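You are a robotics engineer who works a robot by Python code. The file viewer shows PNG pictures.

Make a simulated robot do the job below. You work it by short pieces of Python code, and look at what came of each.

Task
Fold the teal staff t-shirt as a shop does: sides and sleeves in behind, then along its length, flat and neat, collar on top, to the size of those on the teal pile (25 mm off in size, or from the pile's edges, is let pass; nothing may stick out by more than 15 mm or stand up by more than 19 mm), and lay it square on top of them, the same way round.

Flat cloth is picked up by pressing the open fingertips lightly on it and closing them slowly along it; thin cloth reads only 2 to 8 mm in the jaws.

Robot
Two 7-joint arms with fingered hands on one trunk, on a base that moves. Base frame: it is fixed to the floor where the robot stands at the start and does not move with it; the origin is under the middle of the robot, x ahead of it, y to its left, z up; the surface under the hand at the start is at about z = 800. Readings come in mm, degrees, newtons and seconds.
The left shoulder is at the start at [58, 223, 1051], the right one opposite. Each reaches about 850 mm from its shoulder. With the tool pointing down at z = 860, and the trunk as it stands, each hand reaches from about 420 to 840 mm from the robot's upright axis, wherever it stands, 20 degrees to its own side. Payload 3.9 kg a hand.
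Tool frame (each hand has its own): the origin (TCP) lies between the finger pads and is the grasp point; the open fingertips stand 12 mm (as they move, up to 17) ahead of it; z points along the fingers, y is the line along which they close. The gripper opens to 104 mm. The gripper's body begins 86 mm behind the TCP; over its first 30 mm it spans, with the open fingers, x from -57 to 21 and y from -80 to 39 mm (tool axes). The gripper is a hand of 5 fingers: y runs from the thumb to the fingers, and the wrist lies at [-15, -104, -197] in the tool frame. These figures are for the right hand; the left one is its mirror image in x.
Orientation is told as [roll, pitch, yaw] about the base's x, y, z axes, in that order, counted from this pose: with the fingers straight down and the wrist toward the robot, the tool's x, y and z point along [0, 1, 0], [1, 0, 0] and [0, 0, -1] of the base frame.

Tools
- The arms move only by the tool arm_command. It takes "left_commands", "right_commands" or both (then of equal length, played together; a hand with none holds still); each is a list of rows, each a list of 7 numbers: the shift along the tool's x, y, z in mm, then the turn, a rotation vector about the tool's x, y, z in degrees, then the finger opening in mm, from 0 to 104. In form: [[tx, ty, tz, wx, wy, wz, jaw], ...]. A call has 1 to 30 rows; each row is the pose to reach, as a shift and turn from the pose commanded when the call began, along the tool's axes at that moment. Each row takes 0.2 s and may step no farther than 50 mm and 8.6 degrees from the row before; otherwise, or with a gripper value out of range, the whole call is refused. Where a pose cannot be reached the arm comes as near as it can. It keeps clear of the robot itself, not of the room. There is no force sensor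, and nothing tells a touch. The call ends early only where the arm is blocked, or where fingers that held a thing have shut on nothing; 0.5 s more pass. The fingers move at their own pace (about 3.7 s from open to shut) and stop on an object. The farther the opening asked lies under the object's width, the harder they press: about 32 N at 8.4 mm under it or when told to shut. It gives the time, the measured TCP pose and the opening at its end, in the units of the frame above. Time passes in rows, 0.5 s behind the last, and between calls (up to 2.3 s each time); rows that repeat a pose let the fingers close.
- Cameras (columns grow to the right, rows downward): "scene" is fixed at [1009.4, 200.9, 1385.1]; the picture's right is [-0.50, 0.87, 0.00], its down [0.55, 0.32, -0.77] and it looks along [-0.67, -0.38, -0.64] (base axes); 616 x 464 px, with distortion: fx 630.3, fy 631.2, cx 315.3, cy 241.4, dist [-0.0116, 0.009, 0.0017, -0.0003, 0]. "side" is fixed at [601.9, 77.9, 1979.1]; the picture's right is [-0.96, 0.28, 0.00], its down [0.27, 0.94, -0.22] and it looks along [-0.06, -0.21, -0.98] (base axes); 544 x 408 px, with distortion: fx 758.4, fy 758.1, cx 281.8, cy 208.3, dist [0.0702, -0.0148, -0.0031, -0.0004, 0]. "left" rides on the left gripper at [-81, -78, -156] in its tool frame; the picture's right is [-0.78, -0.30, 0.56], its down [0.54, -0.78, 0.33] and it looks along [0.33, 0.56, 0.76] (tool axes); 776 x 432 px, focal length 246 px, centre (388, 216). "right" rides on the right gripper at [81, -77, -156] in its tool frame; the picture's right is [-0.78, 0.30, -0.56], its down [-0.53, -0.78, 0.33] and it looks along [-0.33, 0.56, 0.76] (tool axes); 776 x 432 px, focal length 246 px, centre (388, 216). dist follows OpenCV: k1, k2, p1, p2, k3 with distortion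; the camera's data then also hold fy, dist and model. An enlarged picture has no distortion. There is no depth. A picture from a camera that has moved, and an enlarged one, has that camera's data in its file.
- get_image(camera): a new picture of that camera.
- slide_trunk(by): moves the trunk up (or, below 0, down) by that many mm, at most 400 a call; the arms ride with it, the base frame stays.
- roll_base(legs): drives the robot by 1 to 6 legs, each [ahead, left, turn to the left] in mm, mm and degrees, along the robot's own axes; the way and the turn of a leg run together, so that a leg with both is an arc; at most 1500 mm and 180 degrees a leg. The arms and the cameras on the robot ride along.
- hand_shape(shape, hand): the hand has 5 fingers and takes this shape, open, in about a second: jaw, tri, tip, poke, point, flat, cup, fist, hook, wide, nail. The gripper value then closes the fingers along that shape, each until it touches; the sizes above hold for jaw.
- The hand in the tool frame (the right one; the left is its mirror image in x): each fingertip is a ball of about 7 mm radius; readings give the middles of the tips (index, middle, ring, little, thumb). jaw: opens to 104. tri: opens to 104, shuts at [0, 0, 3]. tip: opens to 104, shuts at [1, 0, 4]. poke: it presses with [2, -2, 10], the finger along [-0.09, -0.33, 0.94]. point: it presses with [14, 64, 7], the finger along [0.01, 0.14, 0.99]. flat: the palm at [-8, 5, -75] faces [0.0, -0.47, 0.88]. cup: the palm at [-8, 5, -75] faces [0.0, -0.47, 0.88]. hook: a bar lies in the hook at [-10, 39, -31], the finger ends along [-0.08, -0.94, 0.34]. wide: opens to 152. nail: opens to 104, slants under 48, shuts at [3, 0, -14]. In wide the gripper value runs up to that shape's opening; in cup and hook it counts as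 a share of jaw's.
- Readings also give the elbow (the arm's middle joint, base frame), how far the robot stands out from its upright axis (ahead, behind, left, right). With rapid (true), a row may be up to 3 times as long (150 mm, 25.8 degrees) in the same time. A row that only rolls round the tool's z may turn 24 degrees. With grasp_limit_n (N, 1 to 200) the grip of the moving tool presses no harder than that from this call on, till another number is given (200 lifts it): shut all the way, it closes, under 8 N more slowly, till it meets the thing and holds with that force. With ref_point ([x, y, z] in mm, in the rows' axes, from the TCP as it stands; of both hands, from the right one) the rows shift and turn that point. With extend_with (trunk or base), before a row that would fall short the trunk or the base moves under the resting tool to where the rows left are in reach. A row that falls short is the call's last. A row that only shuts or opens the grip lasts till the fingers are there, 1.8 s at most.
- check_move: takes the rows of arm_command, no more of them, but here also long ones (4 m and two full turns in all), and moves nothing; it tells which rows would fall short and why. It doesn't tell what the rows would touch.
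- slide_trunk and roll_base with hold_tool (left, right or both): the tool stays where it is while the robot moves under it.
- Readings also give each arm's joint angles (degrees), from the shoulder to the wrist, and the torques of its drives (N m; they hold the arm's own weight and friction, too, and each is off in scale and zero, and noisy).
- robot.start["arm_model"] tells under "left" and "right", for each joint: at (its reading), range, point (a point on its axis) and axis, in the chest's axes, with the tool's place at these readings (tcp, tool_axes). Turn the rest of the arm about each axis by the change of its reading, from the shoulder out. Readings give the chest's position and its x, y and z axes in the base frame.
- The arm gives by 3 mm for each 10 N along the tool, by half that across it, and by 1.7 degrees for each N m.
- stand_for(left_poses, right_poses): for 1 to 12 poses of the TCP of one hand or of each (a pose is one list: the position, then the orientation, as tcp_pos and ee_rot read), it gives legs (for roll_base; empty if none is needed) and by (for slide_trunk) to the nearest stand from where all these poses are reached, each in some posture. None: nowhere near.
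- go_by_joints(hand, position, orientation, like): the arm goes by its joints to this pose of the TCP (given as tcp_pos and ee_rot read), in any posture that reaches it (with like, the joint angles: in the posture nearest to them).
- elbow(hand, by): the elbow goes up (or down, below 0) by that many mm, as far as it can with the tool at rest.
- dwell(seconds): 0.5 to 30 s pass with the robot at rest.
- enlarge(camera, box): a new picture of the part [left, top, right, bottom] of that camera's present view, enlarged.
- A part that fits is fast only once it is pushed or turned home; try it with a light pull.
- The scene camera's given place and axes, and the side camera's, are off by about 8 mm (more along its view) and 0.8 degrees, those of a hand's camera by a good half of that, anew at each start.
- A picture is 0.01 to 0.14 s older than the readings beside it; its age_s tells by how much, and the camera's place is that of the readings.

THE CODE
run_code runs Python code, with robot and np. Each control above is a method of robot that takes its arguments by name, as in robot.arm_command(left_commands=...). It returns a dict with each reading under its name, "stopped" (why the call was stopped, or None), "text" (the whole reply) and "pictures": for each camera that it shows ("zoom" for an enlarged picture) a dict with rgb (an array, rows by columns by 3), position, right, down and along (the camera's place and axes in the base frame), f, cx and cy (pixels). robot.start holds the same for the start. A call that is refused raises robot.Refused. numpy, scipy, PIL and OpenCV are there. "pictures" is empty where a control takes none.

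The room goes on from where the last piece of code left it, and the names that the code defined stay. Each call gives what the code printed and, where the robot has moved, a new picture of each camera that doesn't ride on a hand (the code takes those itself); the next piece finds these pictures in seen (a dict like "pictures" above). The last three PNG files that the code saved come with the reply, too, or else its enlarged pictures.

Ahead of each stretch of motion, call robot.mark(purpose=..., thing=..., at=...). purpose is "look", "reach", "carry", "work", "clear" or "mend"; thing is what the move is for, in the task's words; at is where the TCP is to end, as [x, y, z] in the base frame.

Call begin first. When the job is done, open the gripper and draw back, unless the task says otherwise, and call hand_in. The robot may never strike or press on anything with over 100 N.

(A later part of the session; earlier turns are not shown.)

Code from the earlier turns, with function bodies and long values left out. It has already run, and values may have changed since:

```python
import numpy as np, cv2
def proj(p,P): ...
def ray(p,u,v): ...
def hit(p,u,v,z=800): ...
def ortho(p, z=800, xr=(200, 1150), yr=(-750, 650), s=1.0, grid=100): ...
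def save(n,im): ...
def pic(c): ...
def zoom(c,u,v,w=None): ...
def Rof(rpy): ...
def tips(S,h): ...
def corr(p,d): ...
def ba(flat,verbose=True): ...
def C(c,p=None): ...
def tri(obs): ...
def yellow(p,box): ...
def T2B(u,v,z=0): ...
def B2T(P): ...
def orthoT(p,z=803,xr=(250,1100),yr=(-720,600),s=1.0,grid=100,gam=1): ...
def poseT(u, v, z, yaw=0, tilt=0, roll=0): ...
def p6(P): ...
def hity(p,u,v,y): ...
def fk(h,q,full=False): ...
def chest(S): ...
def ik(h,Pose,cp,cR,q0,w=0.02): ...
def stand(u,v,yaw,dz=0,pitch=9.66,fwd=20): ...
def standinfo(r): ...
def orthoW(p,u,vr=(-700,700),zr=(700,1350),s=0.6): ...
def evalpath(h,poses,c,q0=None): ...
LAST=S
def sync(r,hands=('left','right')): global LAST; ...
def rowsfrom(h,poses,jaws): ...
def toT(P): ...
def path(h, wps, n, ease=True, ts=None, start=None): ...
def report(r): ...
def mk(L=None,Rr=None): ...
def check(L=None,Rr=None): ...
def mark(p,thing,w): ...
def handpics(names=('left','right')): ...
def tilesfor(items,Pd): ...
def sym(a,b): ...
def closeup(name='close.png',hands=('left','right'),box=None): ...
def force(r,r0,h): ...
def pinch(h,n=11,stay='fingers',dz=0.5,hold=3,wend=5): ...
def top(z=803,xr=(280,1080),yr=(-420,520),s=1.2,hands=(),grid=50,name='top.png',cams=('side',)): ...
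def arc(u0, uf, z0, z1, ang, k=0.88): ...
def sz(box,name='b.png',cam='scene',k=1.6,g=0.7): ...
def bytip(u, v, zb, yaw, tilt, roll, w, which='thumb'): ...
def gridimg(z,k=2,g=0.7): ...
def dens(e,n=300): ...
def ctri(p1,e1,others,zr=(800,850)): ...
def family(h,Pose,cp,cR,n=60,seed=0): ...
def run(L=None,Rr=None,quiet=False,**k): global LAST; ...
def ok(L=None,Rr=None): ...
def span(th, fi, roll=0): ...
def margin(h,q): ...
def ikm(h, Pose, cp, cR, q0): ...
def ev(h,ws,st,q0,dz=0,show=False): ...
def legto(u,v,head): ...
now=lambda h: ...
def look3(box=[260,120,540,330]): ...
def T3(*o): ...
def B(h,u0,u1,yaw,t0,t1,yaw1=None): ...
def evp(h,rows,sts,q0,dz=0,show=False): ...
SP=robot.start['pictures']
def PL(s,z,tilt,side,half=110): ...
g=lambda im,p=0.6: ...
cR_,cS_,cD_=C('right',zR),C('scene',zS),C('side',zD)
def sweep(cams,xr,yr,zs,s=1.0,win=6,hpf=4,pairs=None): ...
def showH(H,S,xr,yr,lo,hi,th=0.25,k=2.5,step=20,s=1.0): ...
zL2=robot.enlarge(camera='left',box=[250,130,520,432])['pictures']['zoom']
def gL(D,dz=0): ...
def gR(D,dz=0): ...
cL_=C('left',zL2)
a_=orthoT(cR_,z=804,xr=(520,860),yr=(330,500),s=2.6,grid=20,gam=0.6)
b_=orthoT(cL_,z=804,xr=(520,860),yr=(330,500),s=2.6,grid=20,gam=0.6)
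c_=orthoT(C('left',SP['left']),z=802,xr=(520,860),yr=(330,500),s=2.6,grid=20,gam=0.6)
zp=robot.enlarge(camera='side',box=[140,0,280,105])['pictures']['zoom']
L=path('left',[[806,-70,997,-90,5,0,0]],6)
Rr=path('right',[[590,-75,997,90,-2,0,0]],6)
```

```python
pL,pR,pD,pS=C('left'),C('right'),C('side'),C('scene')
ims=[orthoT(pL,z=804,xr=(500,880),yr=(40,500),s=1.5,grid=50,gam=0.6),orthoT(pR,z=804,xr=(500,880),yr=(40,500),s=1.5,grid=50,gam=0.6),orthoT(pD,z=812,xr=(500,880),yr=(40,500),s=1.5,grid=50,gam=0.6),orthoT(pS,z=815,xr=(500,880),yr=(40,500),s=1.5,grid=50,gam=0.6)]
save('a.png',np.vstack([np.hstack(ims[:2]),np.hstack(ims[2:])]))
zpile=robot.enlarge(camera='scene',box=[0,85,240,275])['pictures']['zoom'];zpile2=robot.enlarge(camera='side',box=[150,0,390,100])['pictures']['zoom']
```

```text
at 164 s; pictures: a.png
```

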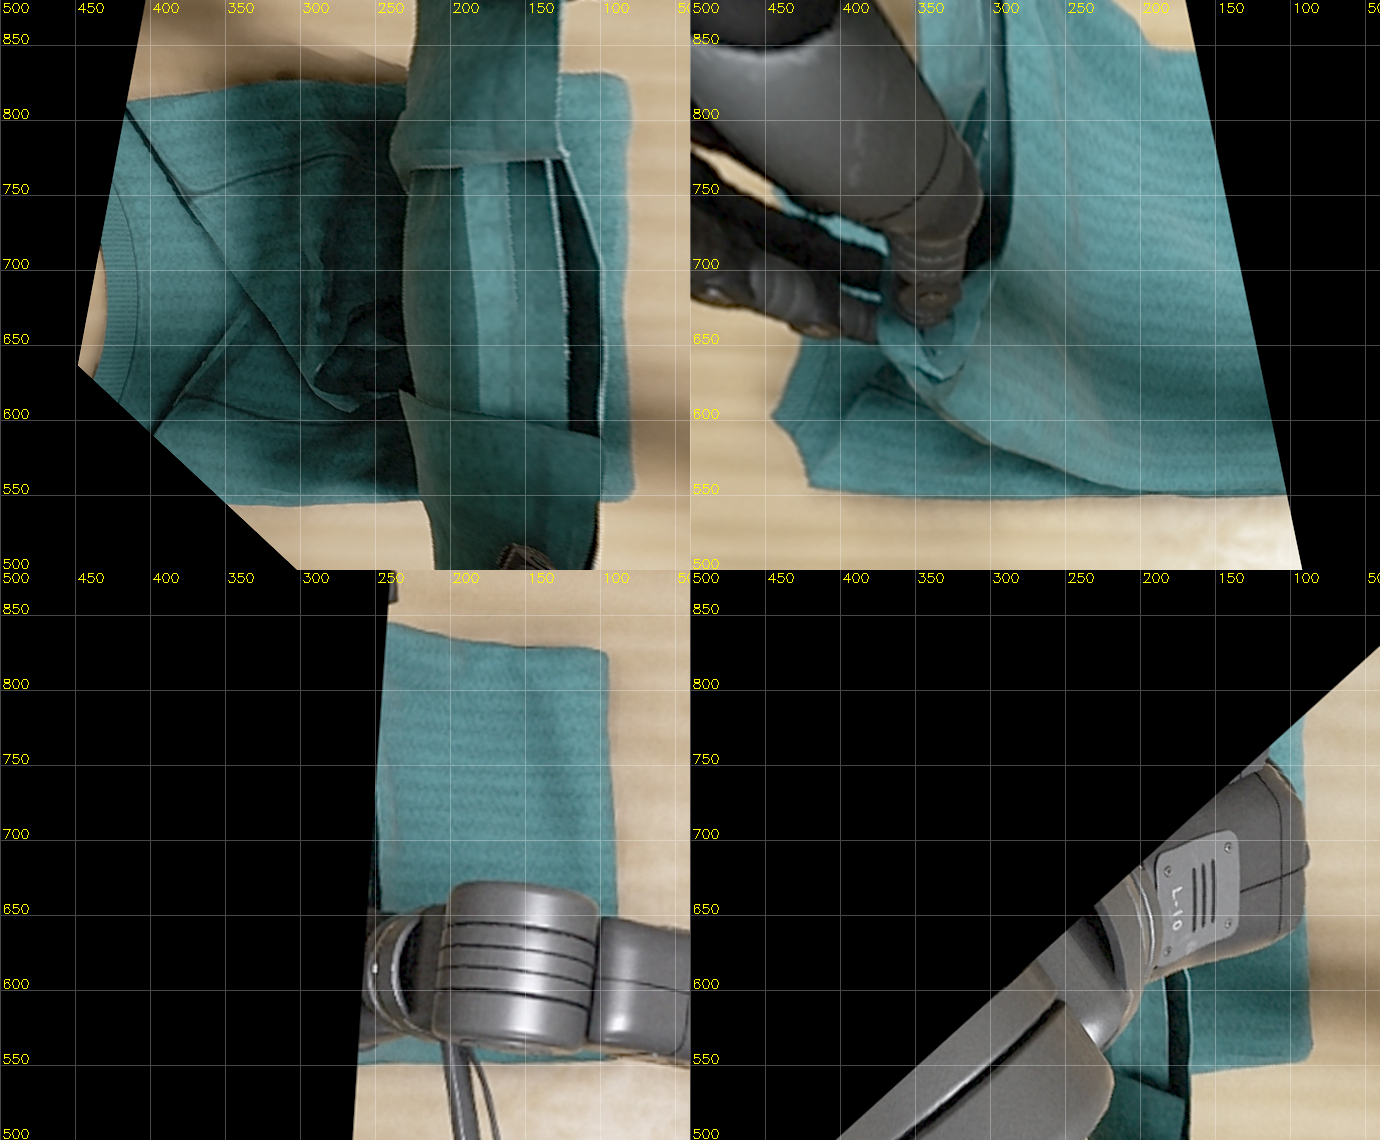

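```python
L=path('left',[[796,340,915,-90,20,0,0],[794,377,865,-90,30,0,0],[793,394,840,-90,35,0,0]],12)
Rr=path('right',[[580,334,915,90,-14,0,0],[578,371,865,90,-22,0,0],[577,387,840,90,-26,0,0]],12)
if ok(L,Rr):
    r=run(L,Rr)
    pL,pR,pD=C('left'),C('right'),C('side')
    ims=[orthoT(pL,z=815,xr=(500,880),yr=(40,500),s=1.5,grid=50,gam=0.6),orthoT(pR,z=815,xr=(500,880),yr=(40,500),s=1.5,grid=50,gam=0.6),orthoT(pD,z=812,xr=(500,880),yr=(40,260),s=1.5,grid=50,gam=0.6)]
    save('a.png',np.hstack(ims));closeup(box=[240,130,560,370])
```

```text
every row is in reach
t 166.9 stopped None base [186.9 246.7] -5.1 chest [254.5, 193.6, 1058.8]
left meas [792.7 394.3 839.7 -89.9  35.2  -0.1] cmd [793. 394. 840. -90.  35.   0.] w 7.9 
   tipbottom [836.5 835.8 835.7 847.  829.1] tq [13.56, 6.06, 7.76, 2.77, 0.82, 0.21, 0.1] q [ 67.  39. -44.  58. 127. -80. -81.]
right meas [577.2 387.4 839.7  89.9 -26.   -0.2] cmd [577. 387. 840.  90. -26.  -0.] w 8.8 
   tipbottom [825.6 825.5 829.6 839.2 834.6] tq [15.56, -0.04, 6.44, 0.83, 0.07, 0.26, 0.23] q [101. -12. -89.  78.  92. -80.  -5.]
at 167 s; pictures: scene, side, a.png, close.png
```

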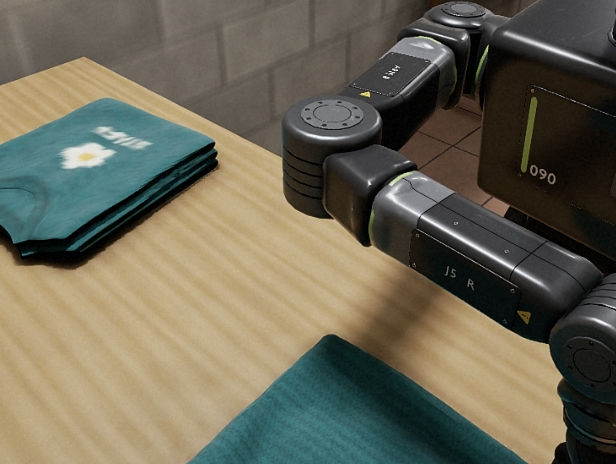

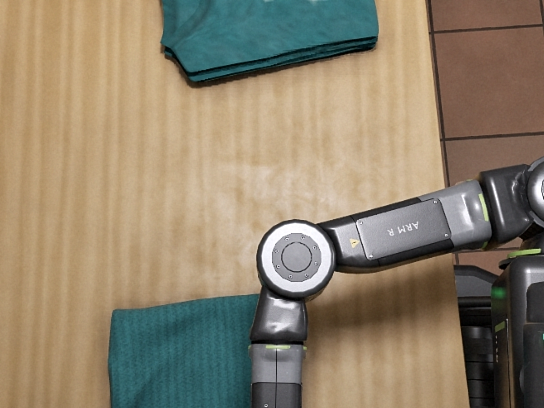

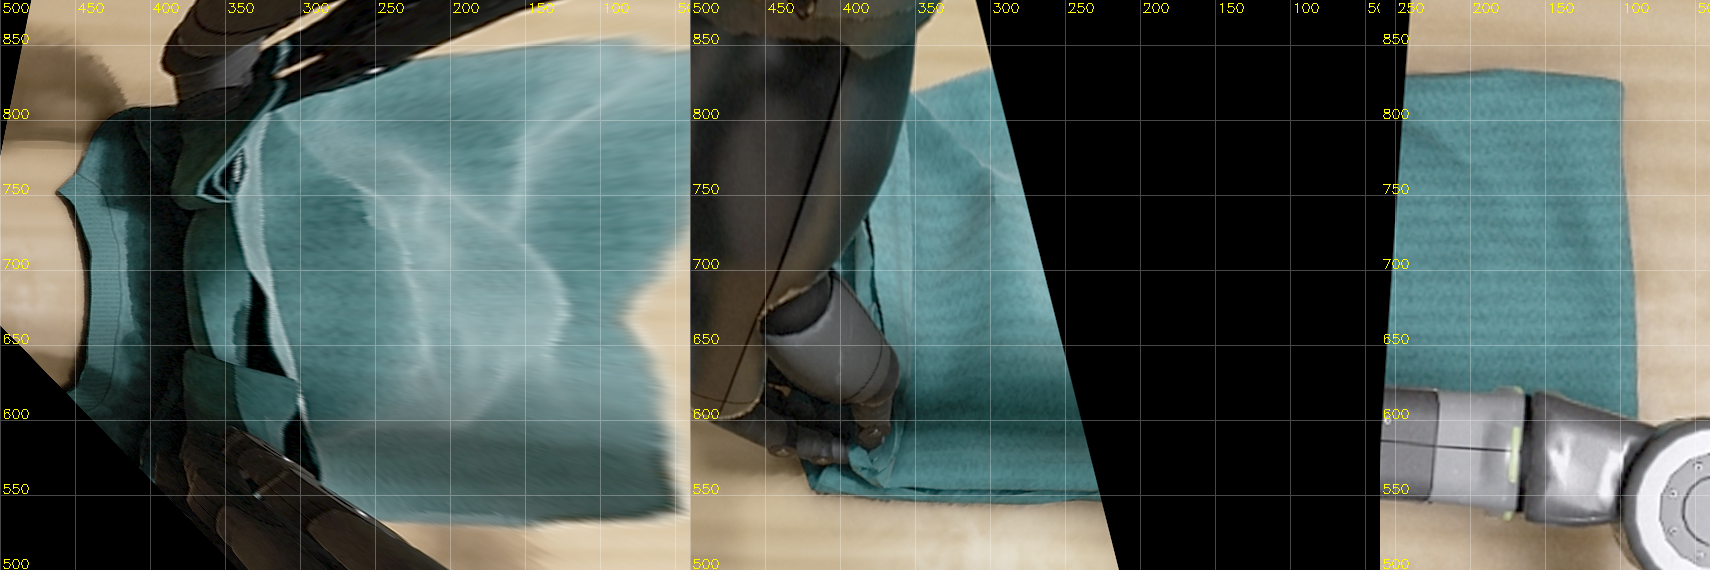

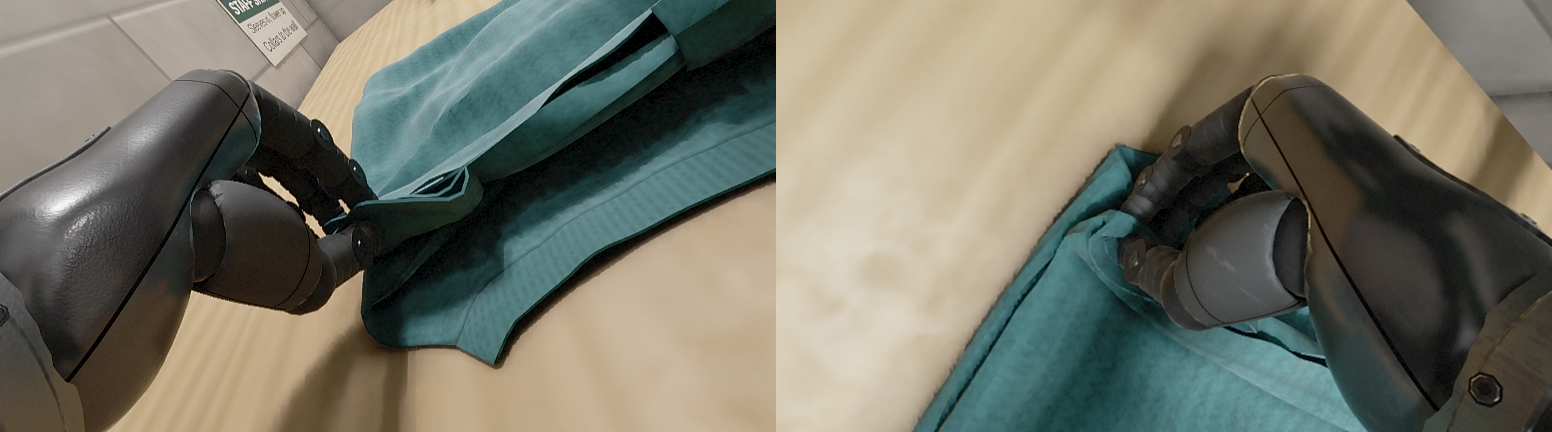

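```python
L=path('left',[span([793,416,824],[793,388,833]),span([793,445,823],[793,404,829]),span([793,474,828],[793,432,832]),[793,462,885,-90,0,0,30]],13,ease=False,ts=[0,.23,.46,.7,1])
Rr=path('right',[span([577,380,833],[577,408,824]),span([577,397,831],[577,438,824]),span([577,422,833],[577,464,830]),[577,440,885,90,0,0,30]],13,ease=False,ts=[0,.23,.46,.7,1])
print(L.round(0)[[2,5,8]],Rr.round(0)[[2,5,8]])
if ok(L,Rr):
    mark('clear','teal staff t-shirt',L[-1]);r=run(L,Rr)
    pL,pR,pD=C('left'),C('right'),C('side')
    ims=[orthoT(pL,z=815,xr=(500,880),yr=(40,500),s=1.5,grid=50,gam=0.6),orthoT(pR,z=815,xr=(500,880),yr=(40,500),s=1.5,grid=50,gam=0.6)]
    save('a.png',np.hstack(ims));handpics()
```

```text
[[793. 403. 839. -90.  19.   0.  15.]
 [793. 425. 836. -90.   9.   0.  27.]
 [793. 453. 840. -90.   6.   0.  27.]] [[577. 395. 839.  90. -16.   0.  14.]
 [577. 418. 838.  90.  -9.   0.  26.]
 [577. 443. 842.  90.  -3.   0.  27.]]
every row is in reach
t 170.7 stopped None base [187.  246.8] -5.1 chest [254.9, 193.3, 1058.0]
left meas [792.7 461.4 886.  -89.9  -0.   -0.1] cmd [793. 462. 885. -90.  -0.   0.] w 28.1 
   tipbottom [874.9 875.  879.2 890.4 876. ] tq [14.23, 3.27, 8.87, 1.31, 0.57, 0.36, 0.07] q [ 87.  43. -58.  65. 105. -91. -64.]
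right meas [576.7 439.4 885.9  90.1  -0.3   0. ] cmd [577. 440. 885.  90.  -0.   0.] w 29.9 
   tipbottom [875.2 875.3 878.7 890.8 876.3] tq [15.99, 0.1, 7.09, 0.43, 0.12, 0.59, 0.23] q [102.  -4. -86.  87.  94. -57.  -4.]
at 171 s; pictures: scene, side, a.png, left.png, right.png
```

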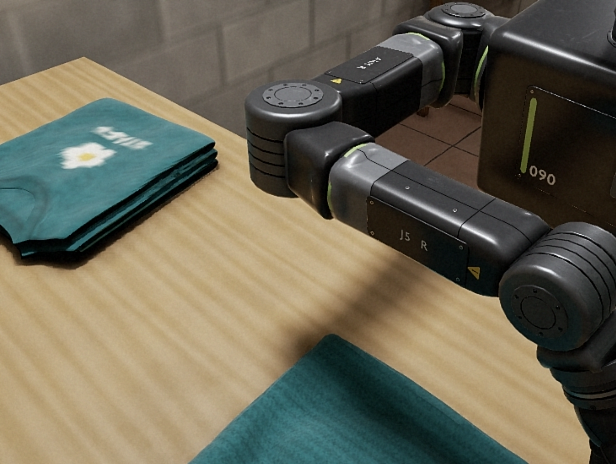

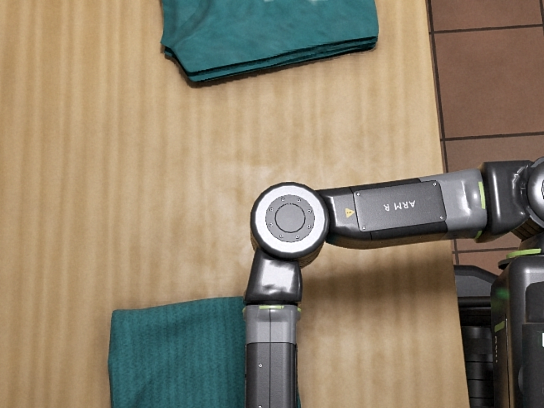

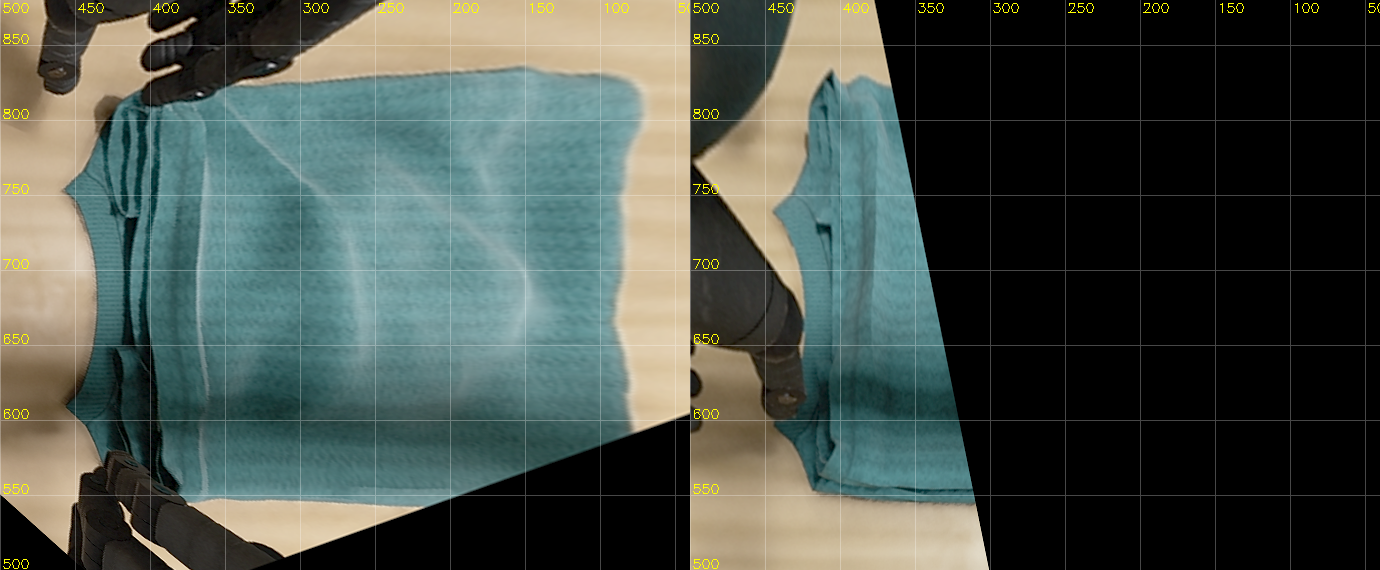

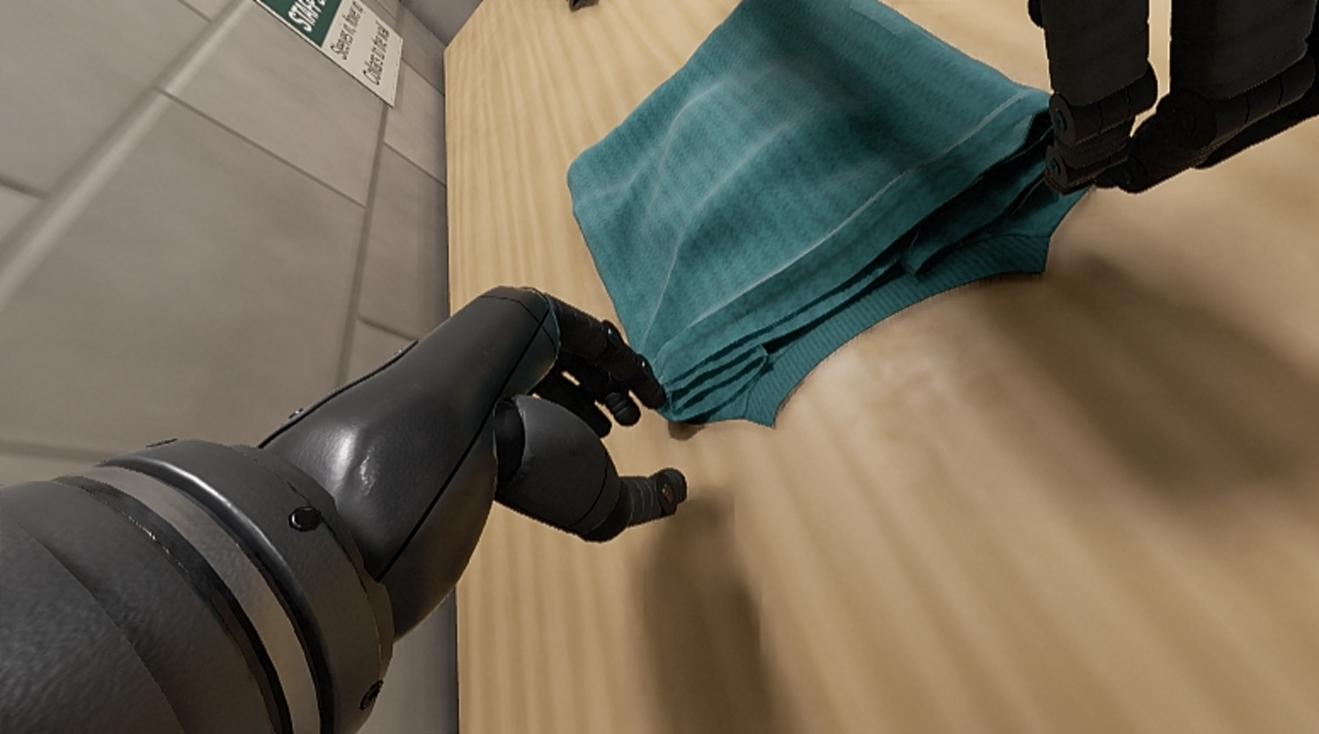

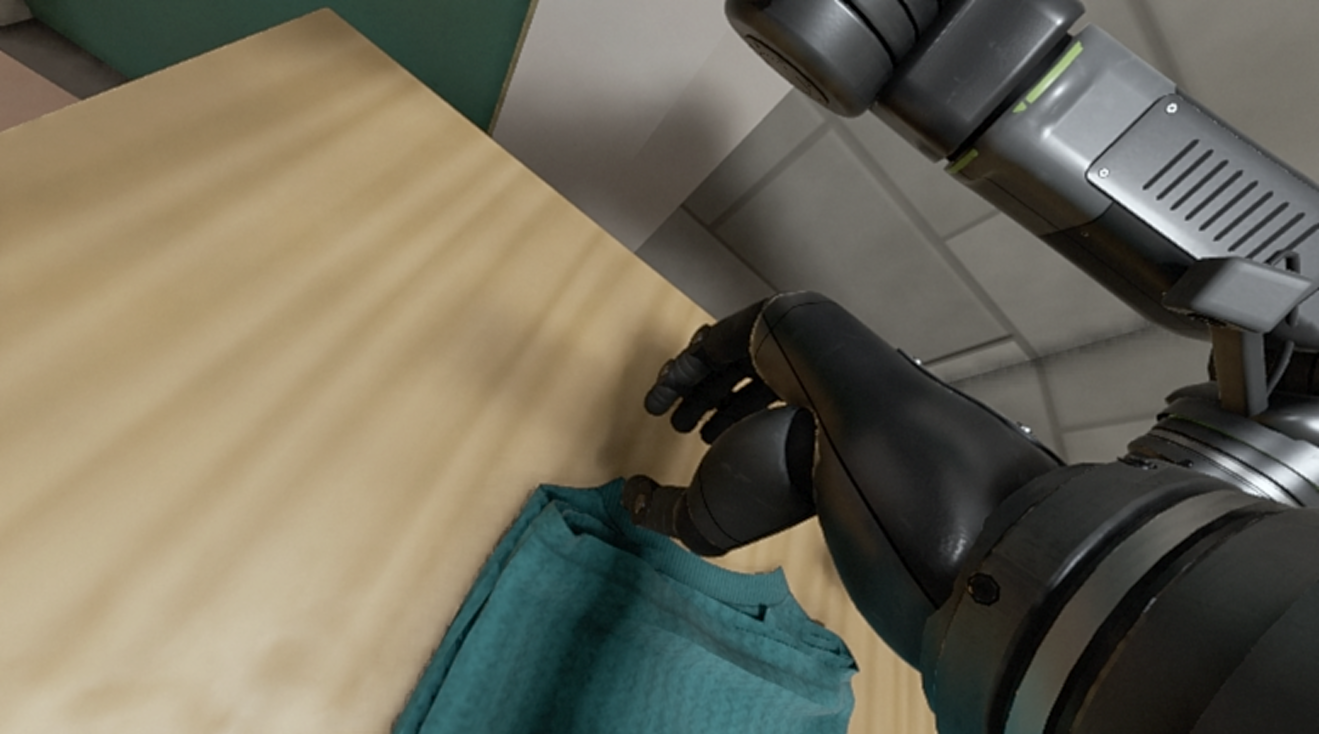

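```python
zL3=robot.enlarge(camera='left',box=[310,0,660,260])['pictures']['zoom'];zD3=robot.enlarge(camera='side',box=[90,258,310,408])['pictures']['zoom'];zS3=robot.enlarge(camera='scene',box=[180,320,540,464])['pictures']['zoom'];zR3=robot.enlarge(camera='right',box=[220,270,520,432])['pictures']['zoom']
cams=[C('left',zL3),C('side',zD3),C('scene',zS3),C('right',zR3)]
xr,yr=(530,850),(70,470)
H,S=sweep(cams,xr,yr,np.arange(798,850,1.),win=8)
save('a.png',showH(H,S,xr,yr,800,845,th=0.15))
save('b.png',np.hstack([orthoT(q,z=815,xr=(520,860),yr=(60,200),s=2.8,grid=20,gam=0.6) for q in cams[:3]]))
save('c.png',cv2.resize(g(zL3['rgb']),None,fx=1.8,fy=1.8,interpolation=cv2.INTER_CUBIC))
```

```text
at 171 s; pictures: a.png, b.png, c.png
```

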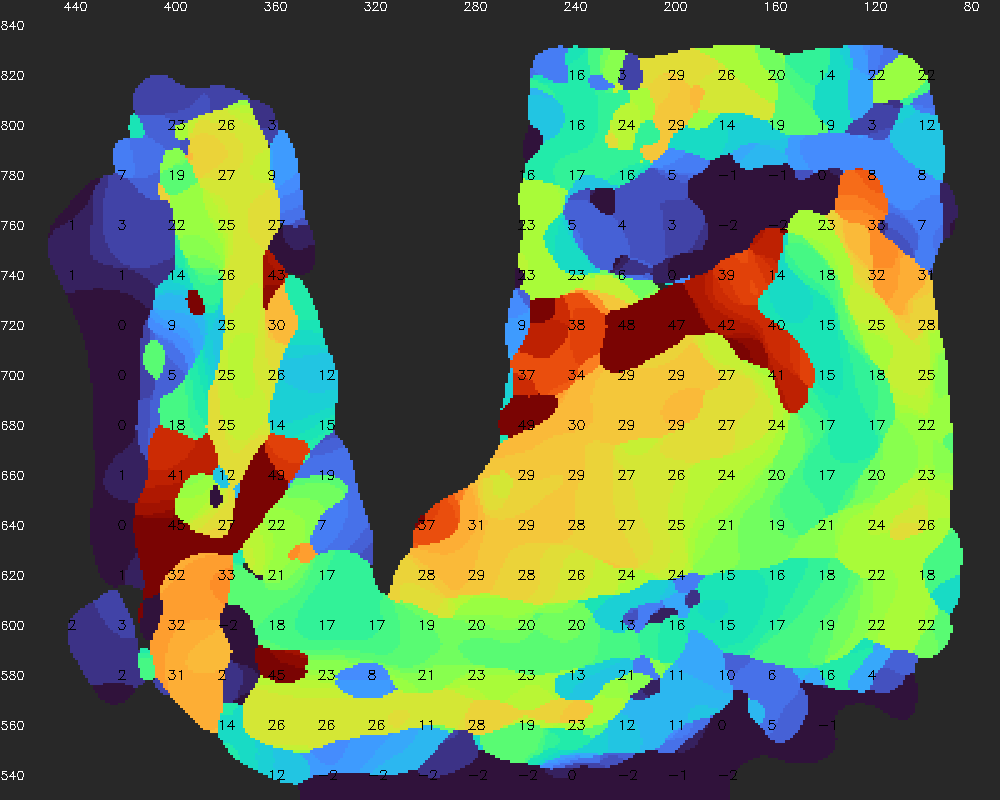

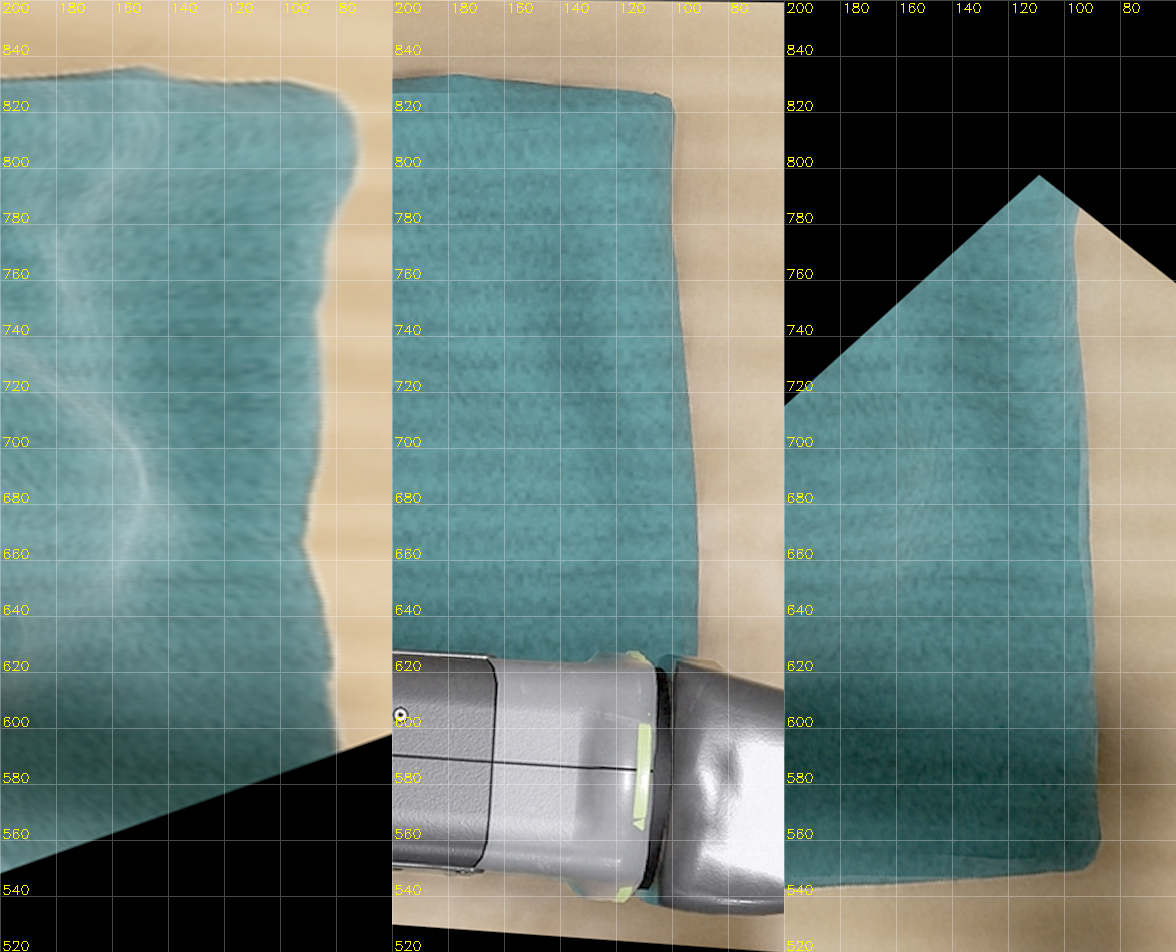

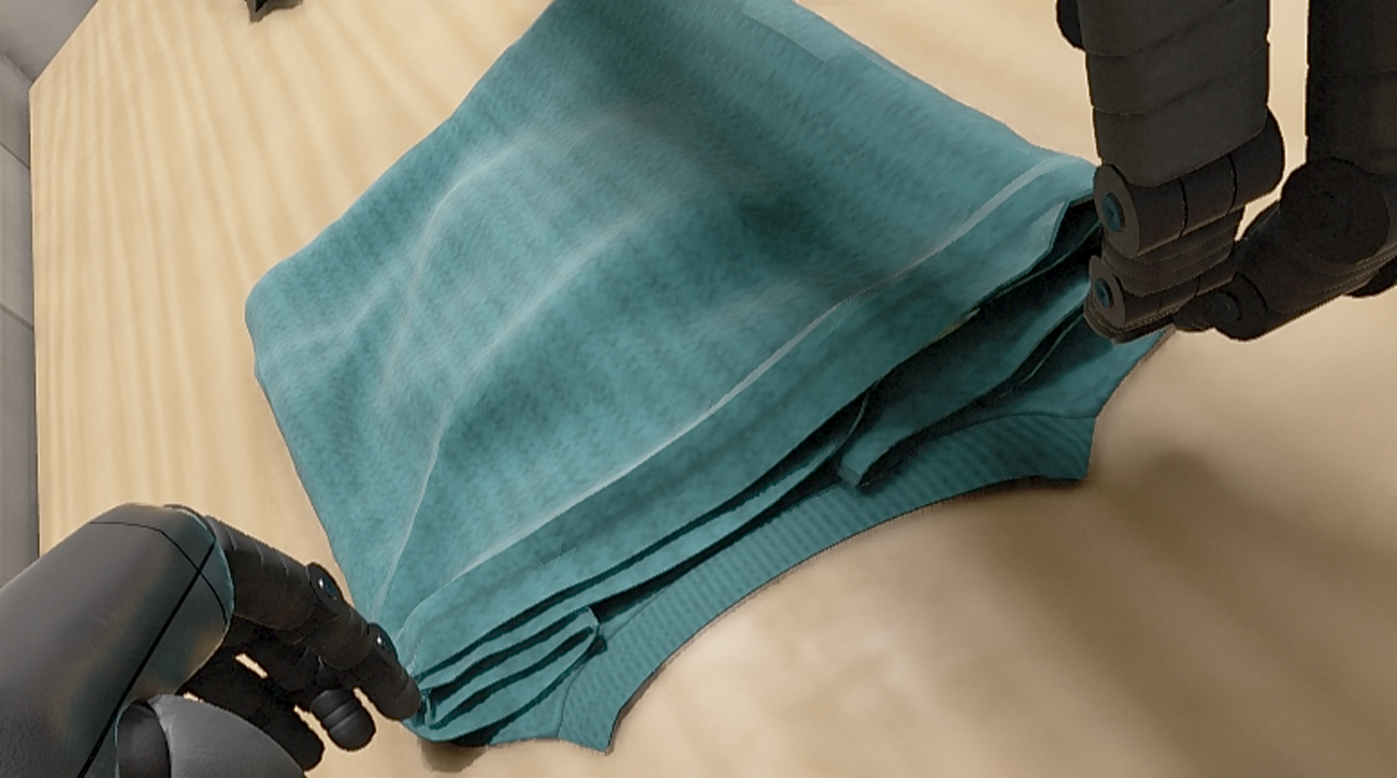

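```python
def carrier(cu,cv,z,phi,tilt,w=0,half=109.5,toe=6,roll=4):
    l=np.array([-np.sin(np.radians(phi)),np.cos(np.radians(phi))])*half
    return [cu+l[0],cv+l[1],z,phi-toe,tilt,-roll,w],[cu-l[0],cv-l[1],z,phi+toe,tilt,roll,w]
def evc(seq,sts,dzs,qL0,qR0,show=False):
    P=[carrier(*s) for s in seq]
    return 'L '+evp('left',[p[0] for p in P],sts,qL0,dzs,show)+' | R '+evp('right',[p[1] for p in P],sts,qR0,dzs,show)
qLn=np.array(LAST['left_joint angles']);qRp=[100,40,-90,100,85,-80,150]
for st in [(187,247,-5),(187,170,-5),(185,150,-15),(185,200,-15),(180,150,-25),(180,200,-25),(180,240,-25),(170,220,-35)]:
    h=np.radians(st[2]);fr=(st[0]+500*np.cos(h),st[1]+500*np.sin(h))
    seq=[(687.5,105,815,-90,-12),(687.5,120,815,-90,-28),(687.5,125,870,-90,-10),(687.5,125,1060,-90,-10),(680,100,1170,-88,10),(670,80,1225,-75,20),(*fr,1235,st[2],30)]
    print(st,evc(seq,[st]*7,[0,0,0,190,190,190,190],qLn,qRp))
```

```text
(187, 247, -5) L 8/J2:4 20/J2:1 1/J2:6 1/J2:6 10/J4:1 45/J4:1 233/J4:1 | R 2/J7:1 0/J7:4 0/J7:4 0/J7:7 0/J7:14 0/J1:9 0/J4:11
(187, 170, -5) L 0/J2:23 0/J2:14 0/J2:28 0/J2:28 0/J6:31 0/J2:44 0/J4:11 | R 18/J7:1 3/J7:1 0/J7:6 0/J7:7 0/J7:14 0/J1:10 0/J4:11
(185, 150, -15) L 0/J6:32 0/J6:25 0/J6:28 0/J6:28 0/J6:31 0/J6:43 0/J4:11 | R 0/J7:1 0/J7:2 0/J7:6 0/J7:9 0/J2:5 0/J6:10 0/J4:11
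(185, 200, -15) L 0/J6:33 0/J6:25 0/J6:29 0/J6:29 0/J6:32 0/J6:44 0/J4:11 | R 0/J7:2 0/J7:9 0/J7:11 0/J7:12 0/J2:13 0/J6:13 0/J4:11
(180, 150, -25) L 0/J6:32 0/J6:25 0/J6:29 0/J6:29 0/J6:33 0/J6:46 0/J4:11 | R 0/J2:8 0/J7:10 0/J2:4 0/J2:3 2/J2:1 0/J2:7 0/J4:11
(180, 200, -25) L 0/J6:33 0/J6:25 0/J6:30 0/J6:30 0/J6:34 0/J6:46 0/J4:11 | R 0/J7:10 0/J7:14 0/J2:12 0/J2:12 0/J2:5 0/J6:13 0/J4:11
(180, 240, -25) L 0/J6:34 0/J6:25 0/J6:30 0/J6:30 0/J6:35 0/J6:46 0/J4:11 | R 0/J7:12 0/J7:17 0/J7:14 0/J7:14 0/J2:11 0/J6:15 0/J4:11
(170, 220, -35) L 0/J6:34 0/J6:25 0/J6:31 0/J6:31 0/J6:36 0/J6:49 0/J4:11 | R 0/J2:9 0/J2:17 0/J2:5 0/J2:5 0/J2:1 0/J2:9 0/J4:11
at 171 s; pictures: none, as the robot has not moved
```

```python
def fL(D,dz=0,zt=809.5):
    d=np.radians(-96);return span([799,137,zt+dz],[799+D*np.cos(d),137+D*np.sin(d),799+dz],roll=-4)
def fR(D,dz=0,zt=809.5):
    d=np.radians(-79);return span([575,130,zt+dz],[575+D*np.cos(d),130+D*np.sin(d),799+dz],roll=4)
print(np.round(fL(54),1),np.round(fR(58),1),np.round(fL(23),1),np.round(fR(23),1))
mark('reach','folded teal staff t-shirt, corners of its fold',fR(58))
r=robot.roll_base(legs=[legto(180,240,-25)]);sync(r);report(r)
L=path('left',[[803,140,875,-98,-10,-3,39],fL(54,28)],23,ts=[0,.65,1]);Rr=path('right',[[590,150,885,-35,-14,2,40],fR(58,28)],23,ts=[0,.65,1])
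print(np.abs(np.diff(Rr[:,3])).max())
if ok(L,Rr):
    r=run(L,Rr);closeup(box=[240,130,560,370])
```

```text
[796.3 109.6 814.5 -96.  -10.3  -4.   39.9] [580.4 101.  814.6 -79.   -9.6   4.   43.8] [797.9 124.4 814.4 -96.  -23.1  -4.   10. ] [577.2 117.5 814.4 -79.  -23.1   4.   10. ]
t 172.6 stopped None base [176.9 235.3] -24.9 chest [243.8, 181.5, 1058.0]
left meas [ 823.1  234.5  885.5 -109.9   -0.    -0.1] cmd [ 823.1  234.5  885.5 -109.9   -0.    -0.1] w 28.1 
   tipbottom [874.4 874.5 878.7 889.9 875.5] tq [14.1, 2.64, 8.96, 1.27, 0.56, 0.36, 0.06] q [ 87.  43. -58.  65. 105. -91. -64.]
right meas [612.6 287.7 885.3  70.1   0.2  -0.1] cmd [612.6 287.7 885.3  70.1   0.2  -0.1] w 29.9 
   tipbottom [874.8 874.9 878.3 890.5 875.5] tq [15.8, -0.2, 7.03, 0.39, 0.05, 0.66, 0.26] q [102.  -4. -86.  87.  94. -56.  -4.]
8.358917597773905
every row is in reach
t 178.2 stopped None base [176.9 235.3] -24.9 chest [243.2, 181.0, 1058.9]
left meas [797.2 109.8 842.7 -95.9 -10.3  -4. ] cmd [796.3 109.6 842.5 -96.  -10.3  -4. ] w 37.6 
   tipbottom [827.1 827.1 828.7 839.8 837.6] tq [15.65, 0.53, 8.9, 1.1, 0.36, 0.45, 0.02] q [ 89.  27. -67.  62.  92. -82. -37.]
right meas [581.4 101.1 842.7 -78.8  -9.6   3.8] cmd [580.4 101.  842.6 -79.   -9.6   4. ] w 42.8 
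   tipbottom [827.1 826.6 827.8 839.2 837.7] tq [14.8, 0.63, 5.47, -0.89, -0.35, -0.57, 0.17] q [ 115.    0. -104.  102.   87.  -96.  154.]
at 178 s; pictures: scene, side, close.png
```

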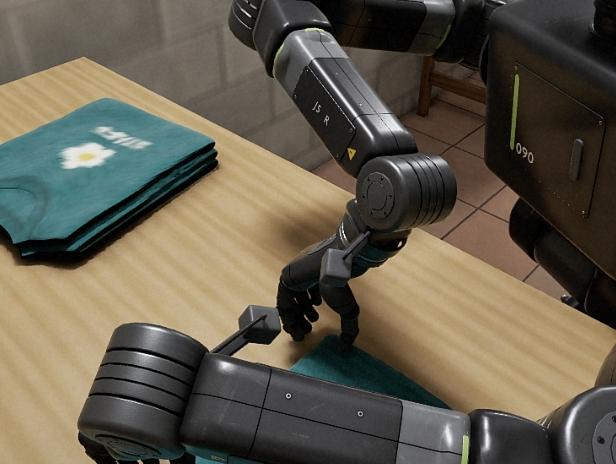

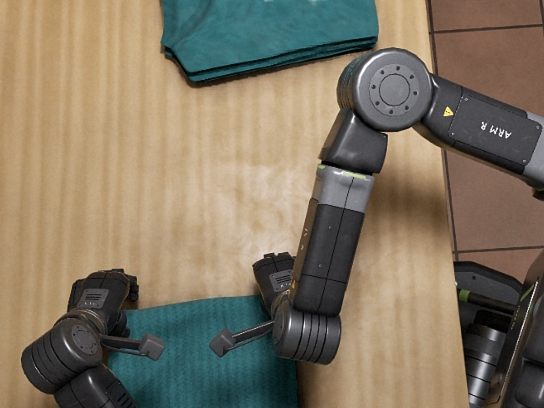

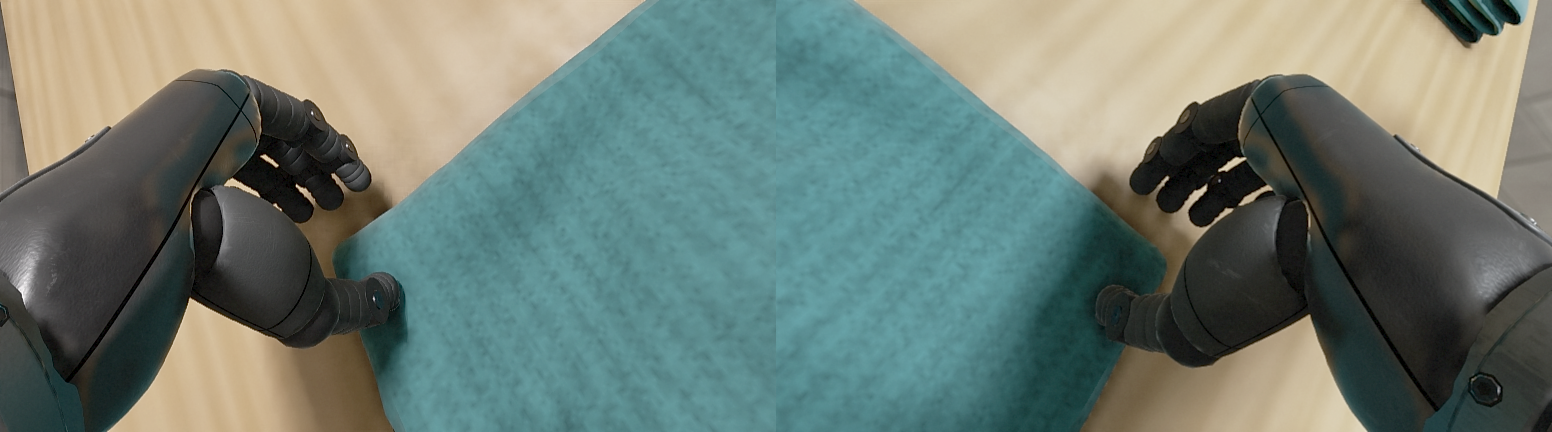

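```python
L=[fL(54,17),fL(54,7),fL(54,1),fL(53,0)]+[fL(D) for D in np.linspace(53,25,9)[1:]]
Rr=[fR(58,17),fR(58,7),fR(58,1),fR(57,0)]+[fR(D) for D in np.linspace(57,25,9)[1:]]
for w in(7,0,0,0):
    L.append(fL(25)[:6]+[w]);Rr.append(fR(25)[:6]+[w])
L,Rr=np.array(L),np.array(Rr)
if ok(L,Rr):
    r=run(L,Rr,grasp_limit_n=12)
    closeup();sz([250,270,410,390])
```

```text
every row is in reach
t 182.3 stopped None base [176.9 235.3] -24.9 chest [242.7, 180.9, 1058.9]
left meas [798.  122.8 815.6 -96.2 -21.3  -4.1] cmd [797.8 123.5 814.4 -96.  -21.4  -4. ] w 11.0 
   tipbottom [800.7 800.2 803.  814.  810.6] tq [14.31, 1.73, 7.05, 0.6, 0.02, 0.09, 0.0] q [ 90.  23. -72.  58.  87. -87. -37.]
right meas [578.2 116.3 815.  -79.  -21.3   4.2] cmd [577.4 116.6 814.4 -79.  -21.4   4. ] w 9.4 
   tipbottom [800.6 800.7 802.6 813.2 810.1] tq [15.38, -0.02, 5.84, -0.1, -0.11, -0.28, 0.21] q [ 109.    5. -102.  103.   86.  -89.  153.]
at 182 s; pictures: scene, side, close.png, b.png
```

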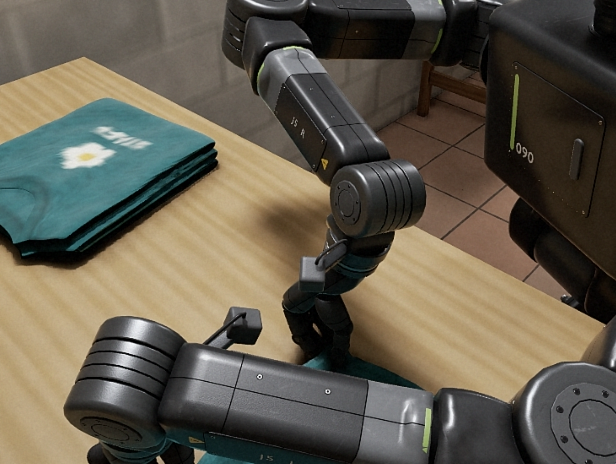

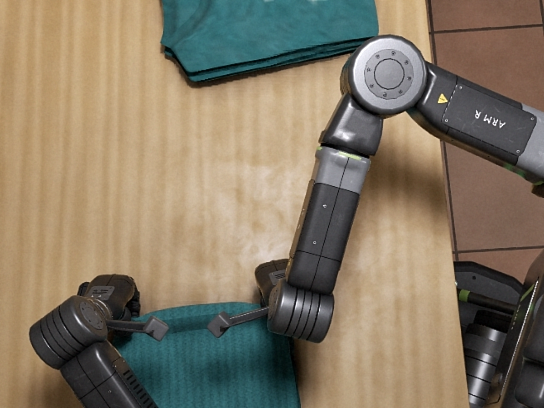

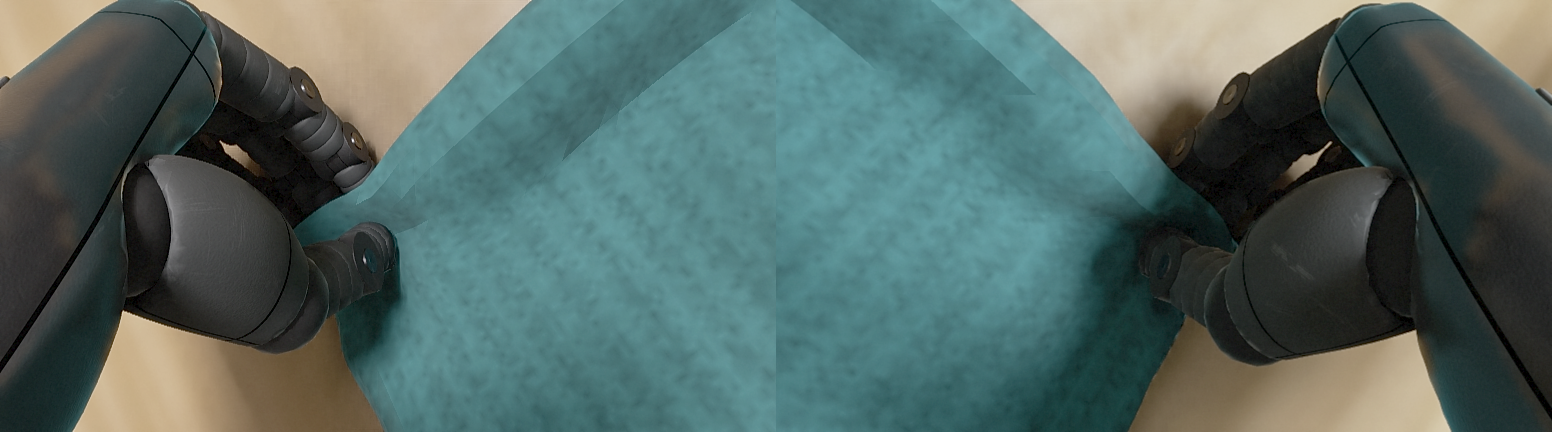

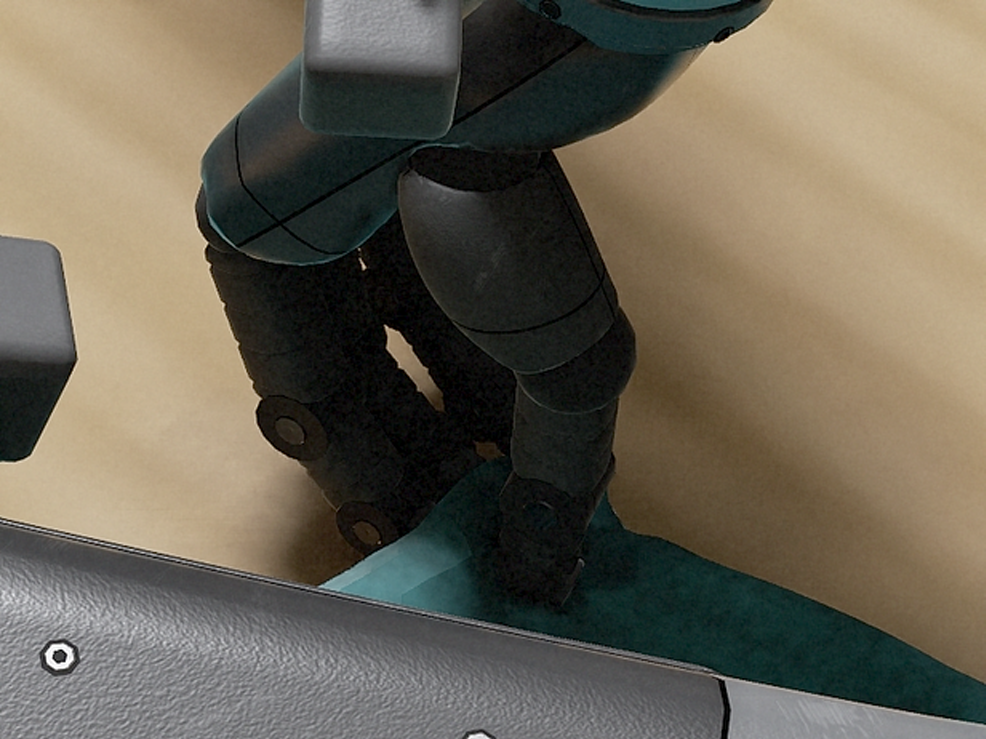

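```python
ims=[orthoT(C('scene',zpile),z=848,xr=(350,770),yr=(-620,-230),s=2,grid=20,gam=0.6),orthoT(C('side',zpile2),z=848,xr=(350,770),yr=(-620,-230),s=2,grid=20,gam=0.6)]
save('a.png',np.hstack(ims))
ims=[orthoT(C('right',SP['right']),z=848,xr=(350,770),yr=(-620,-230),s=2,grid=20,gam=0.6),orthoT(C('right'),z=848,xr=(350,770),yr=(-620,-230),s=2,grid=20,gam=0.6)]
save('b.png',np.hstack(ims))
```

```text
at 182 s; pictures: a.png, b.png
```

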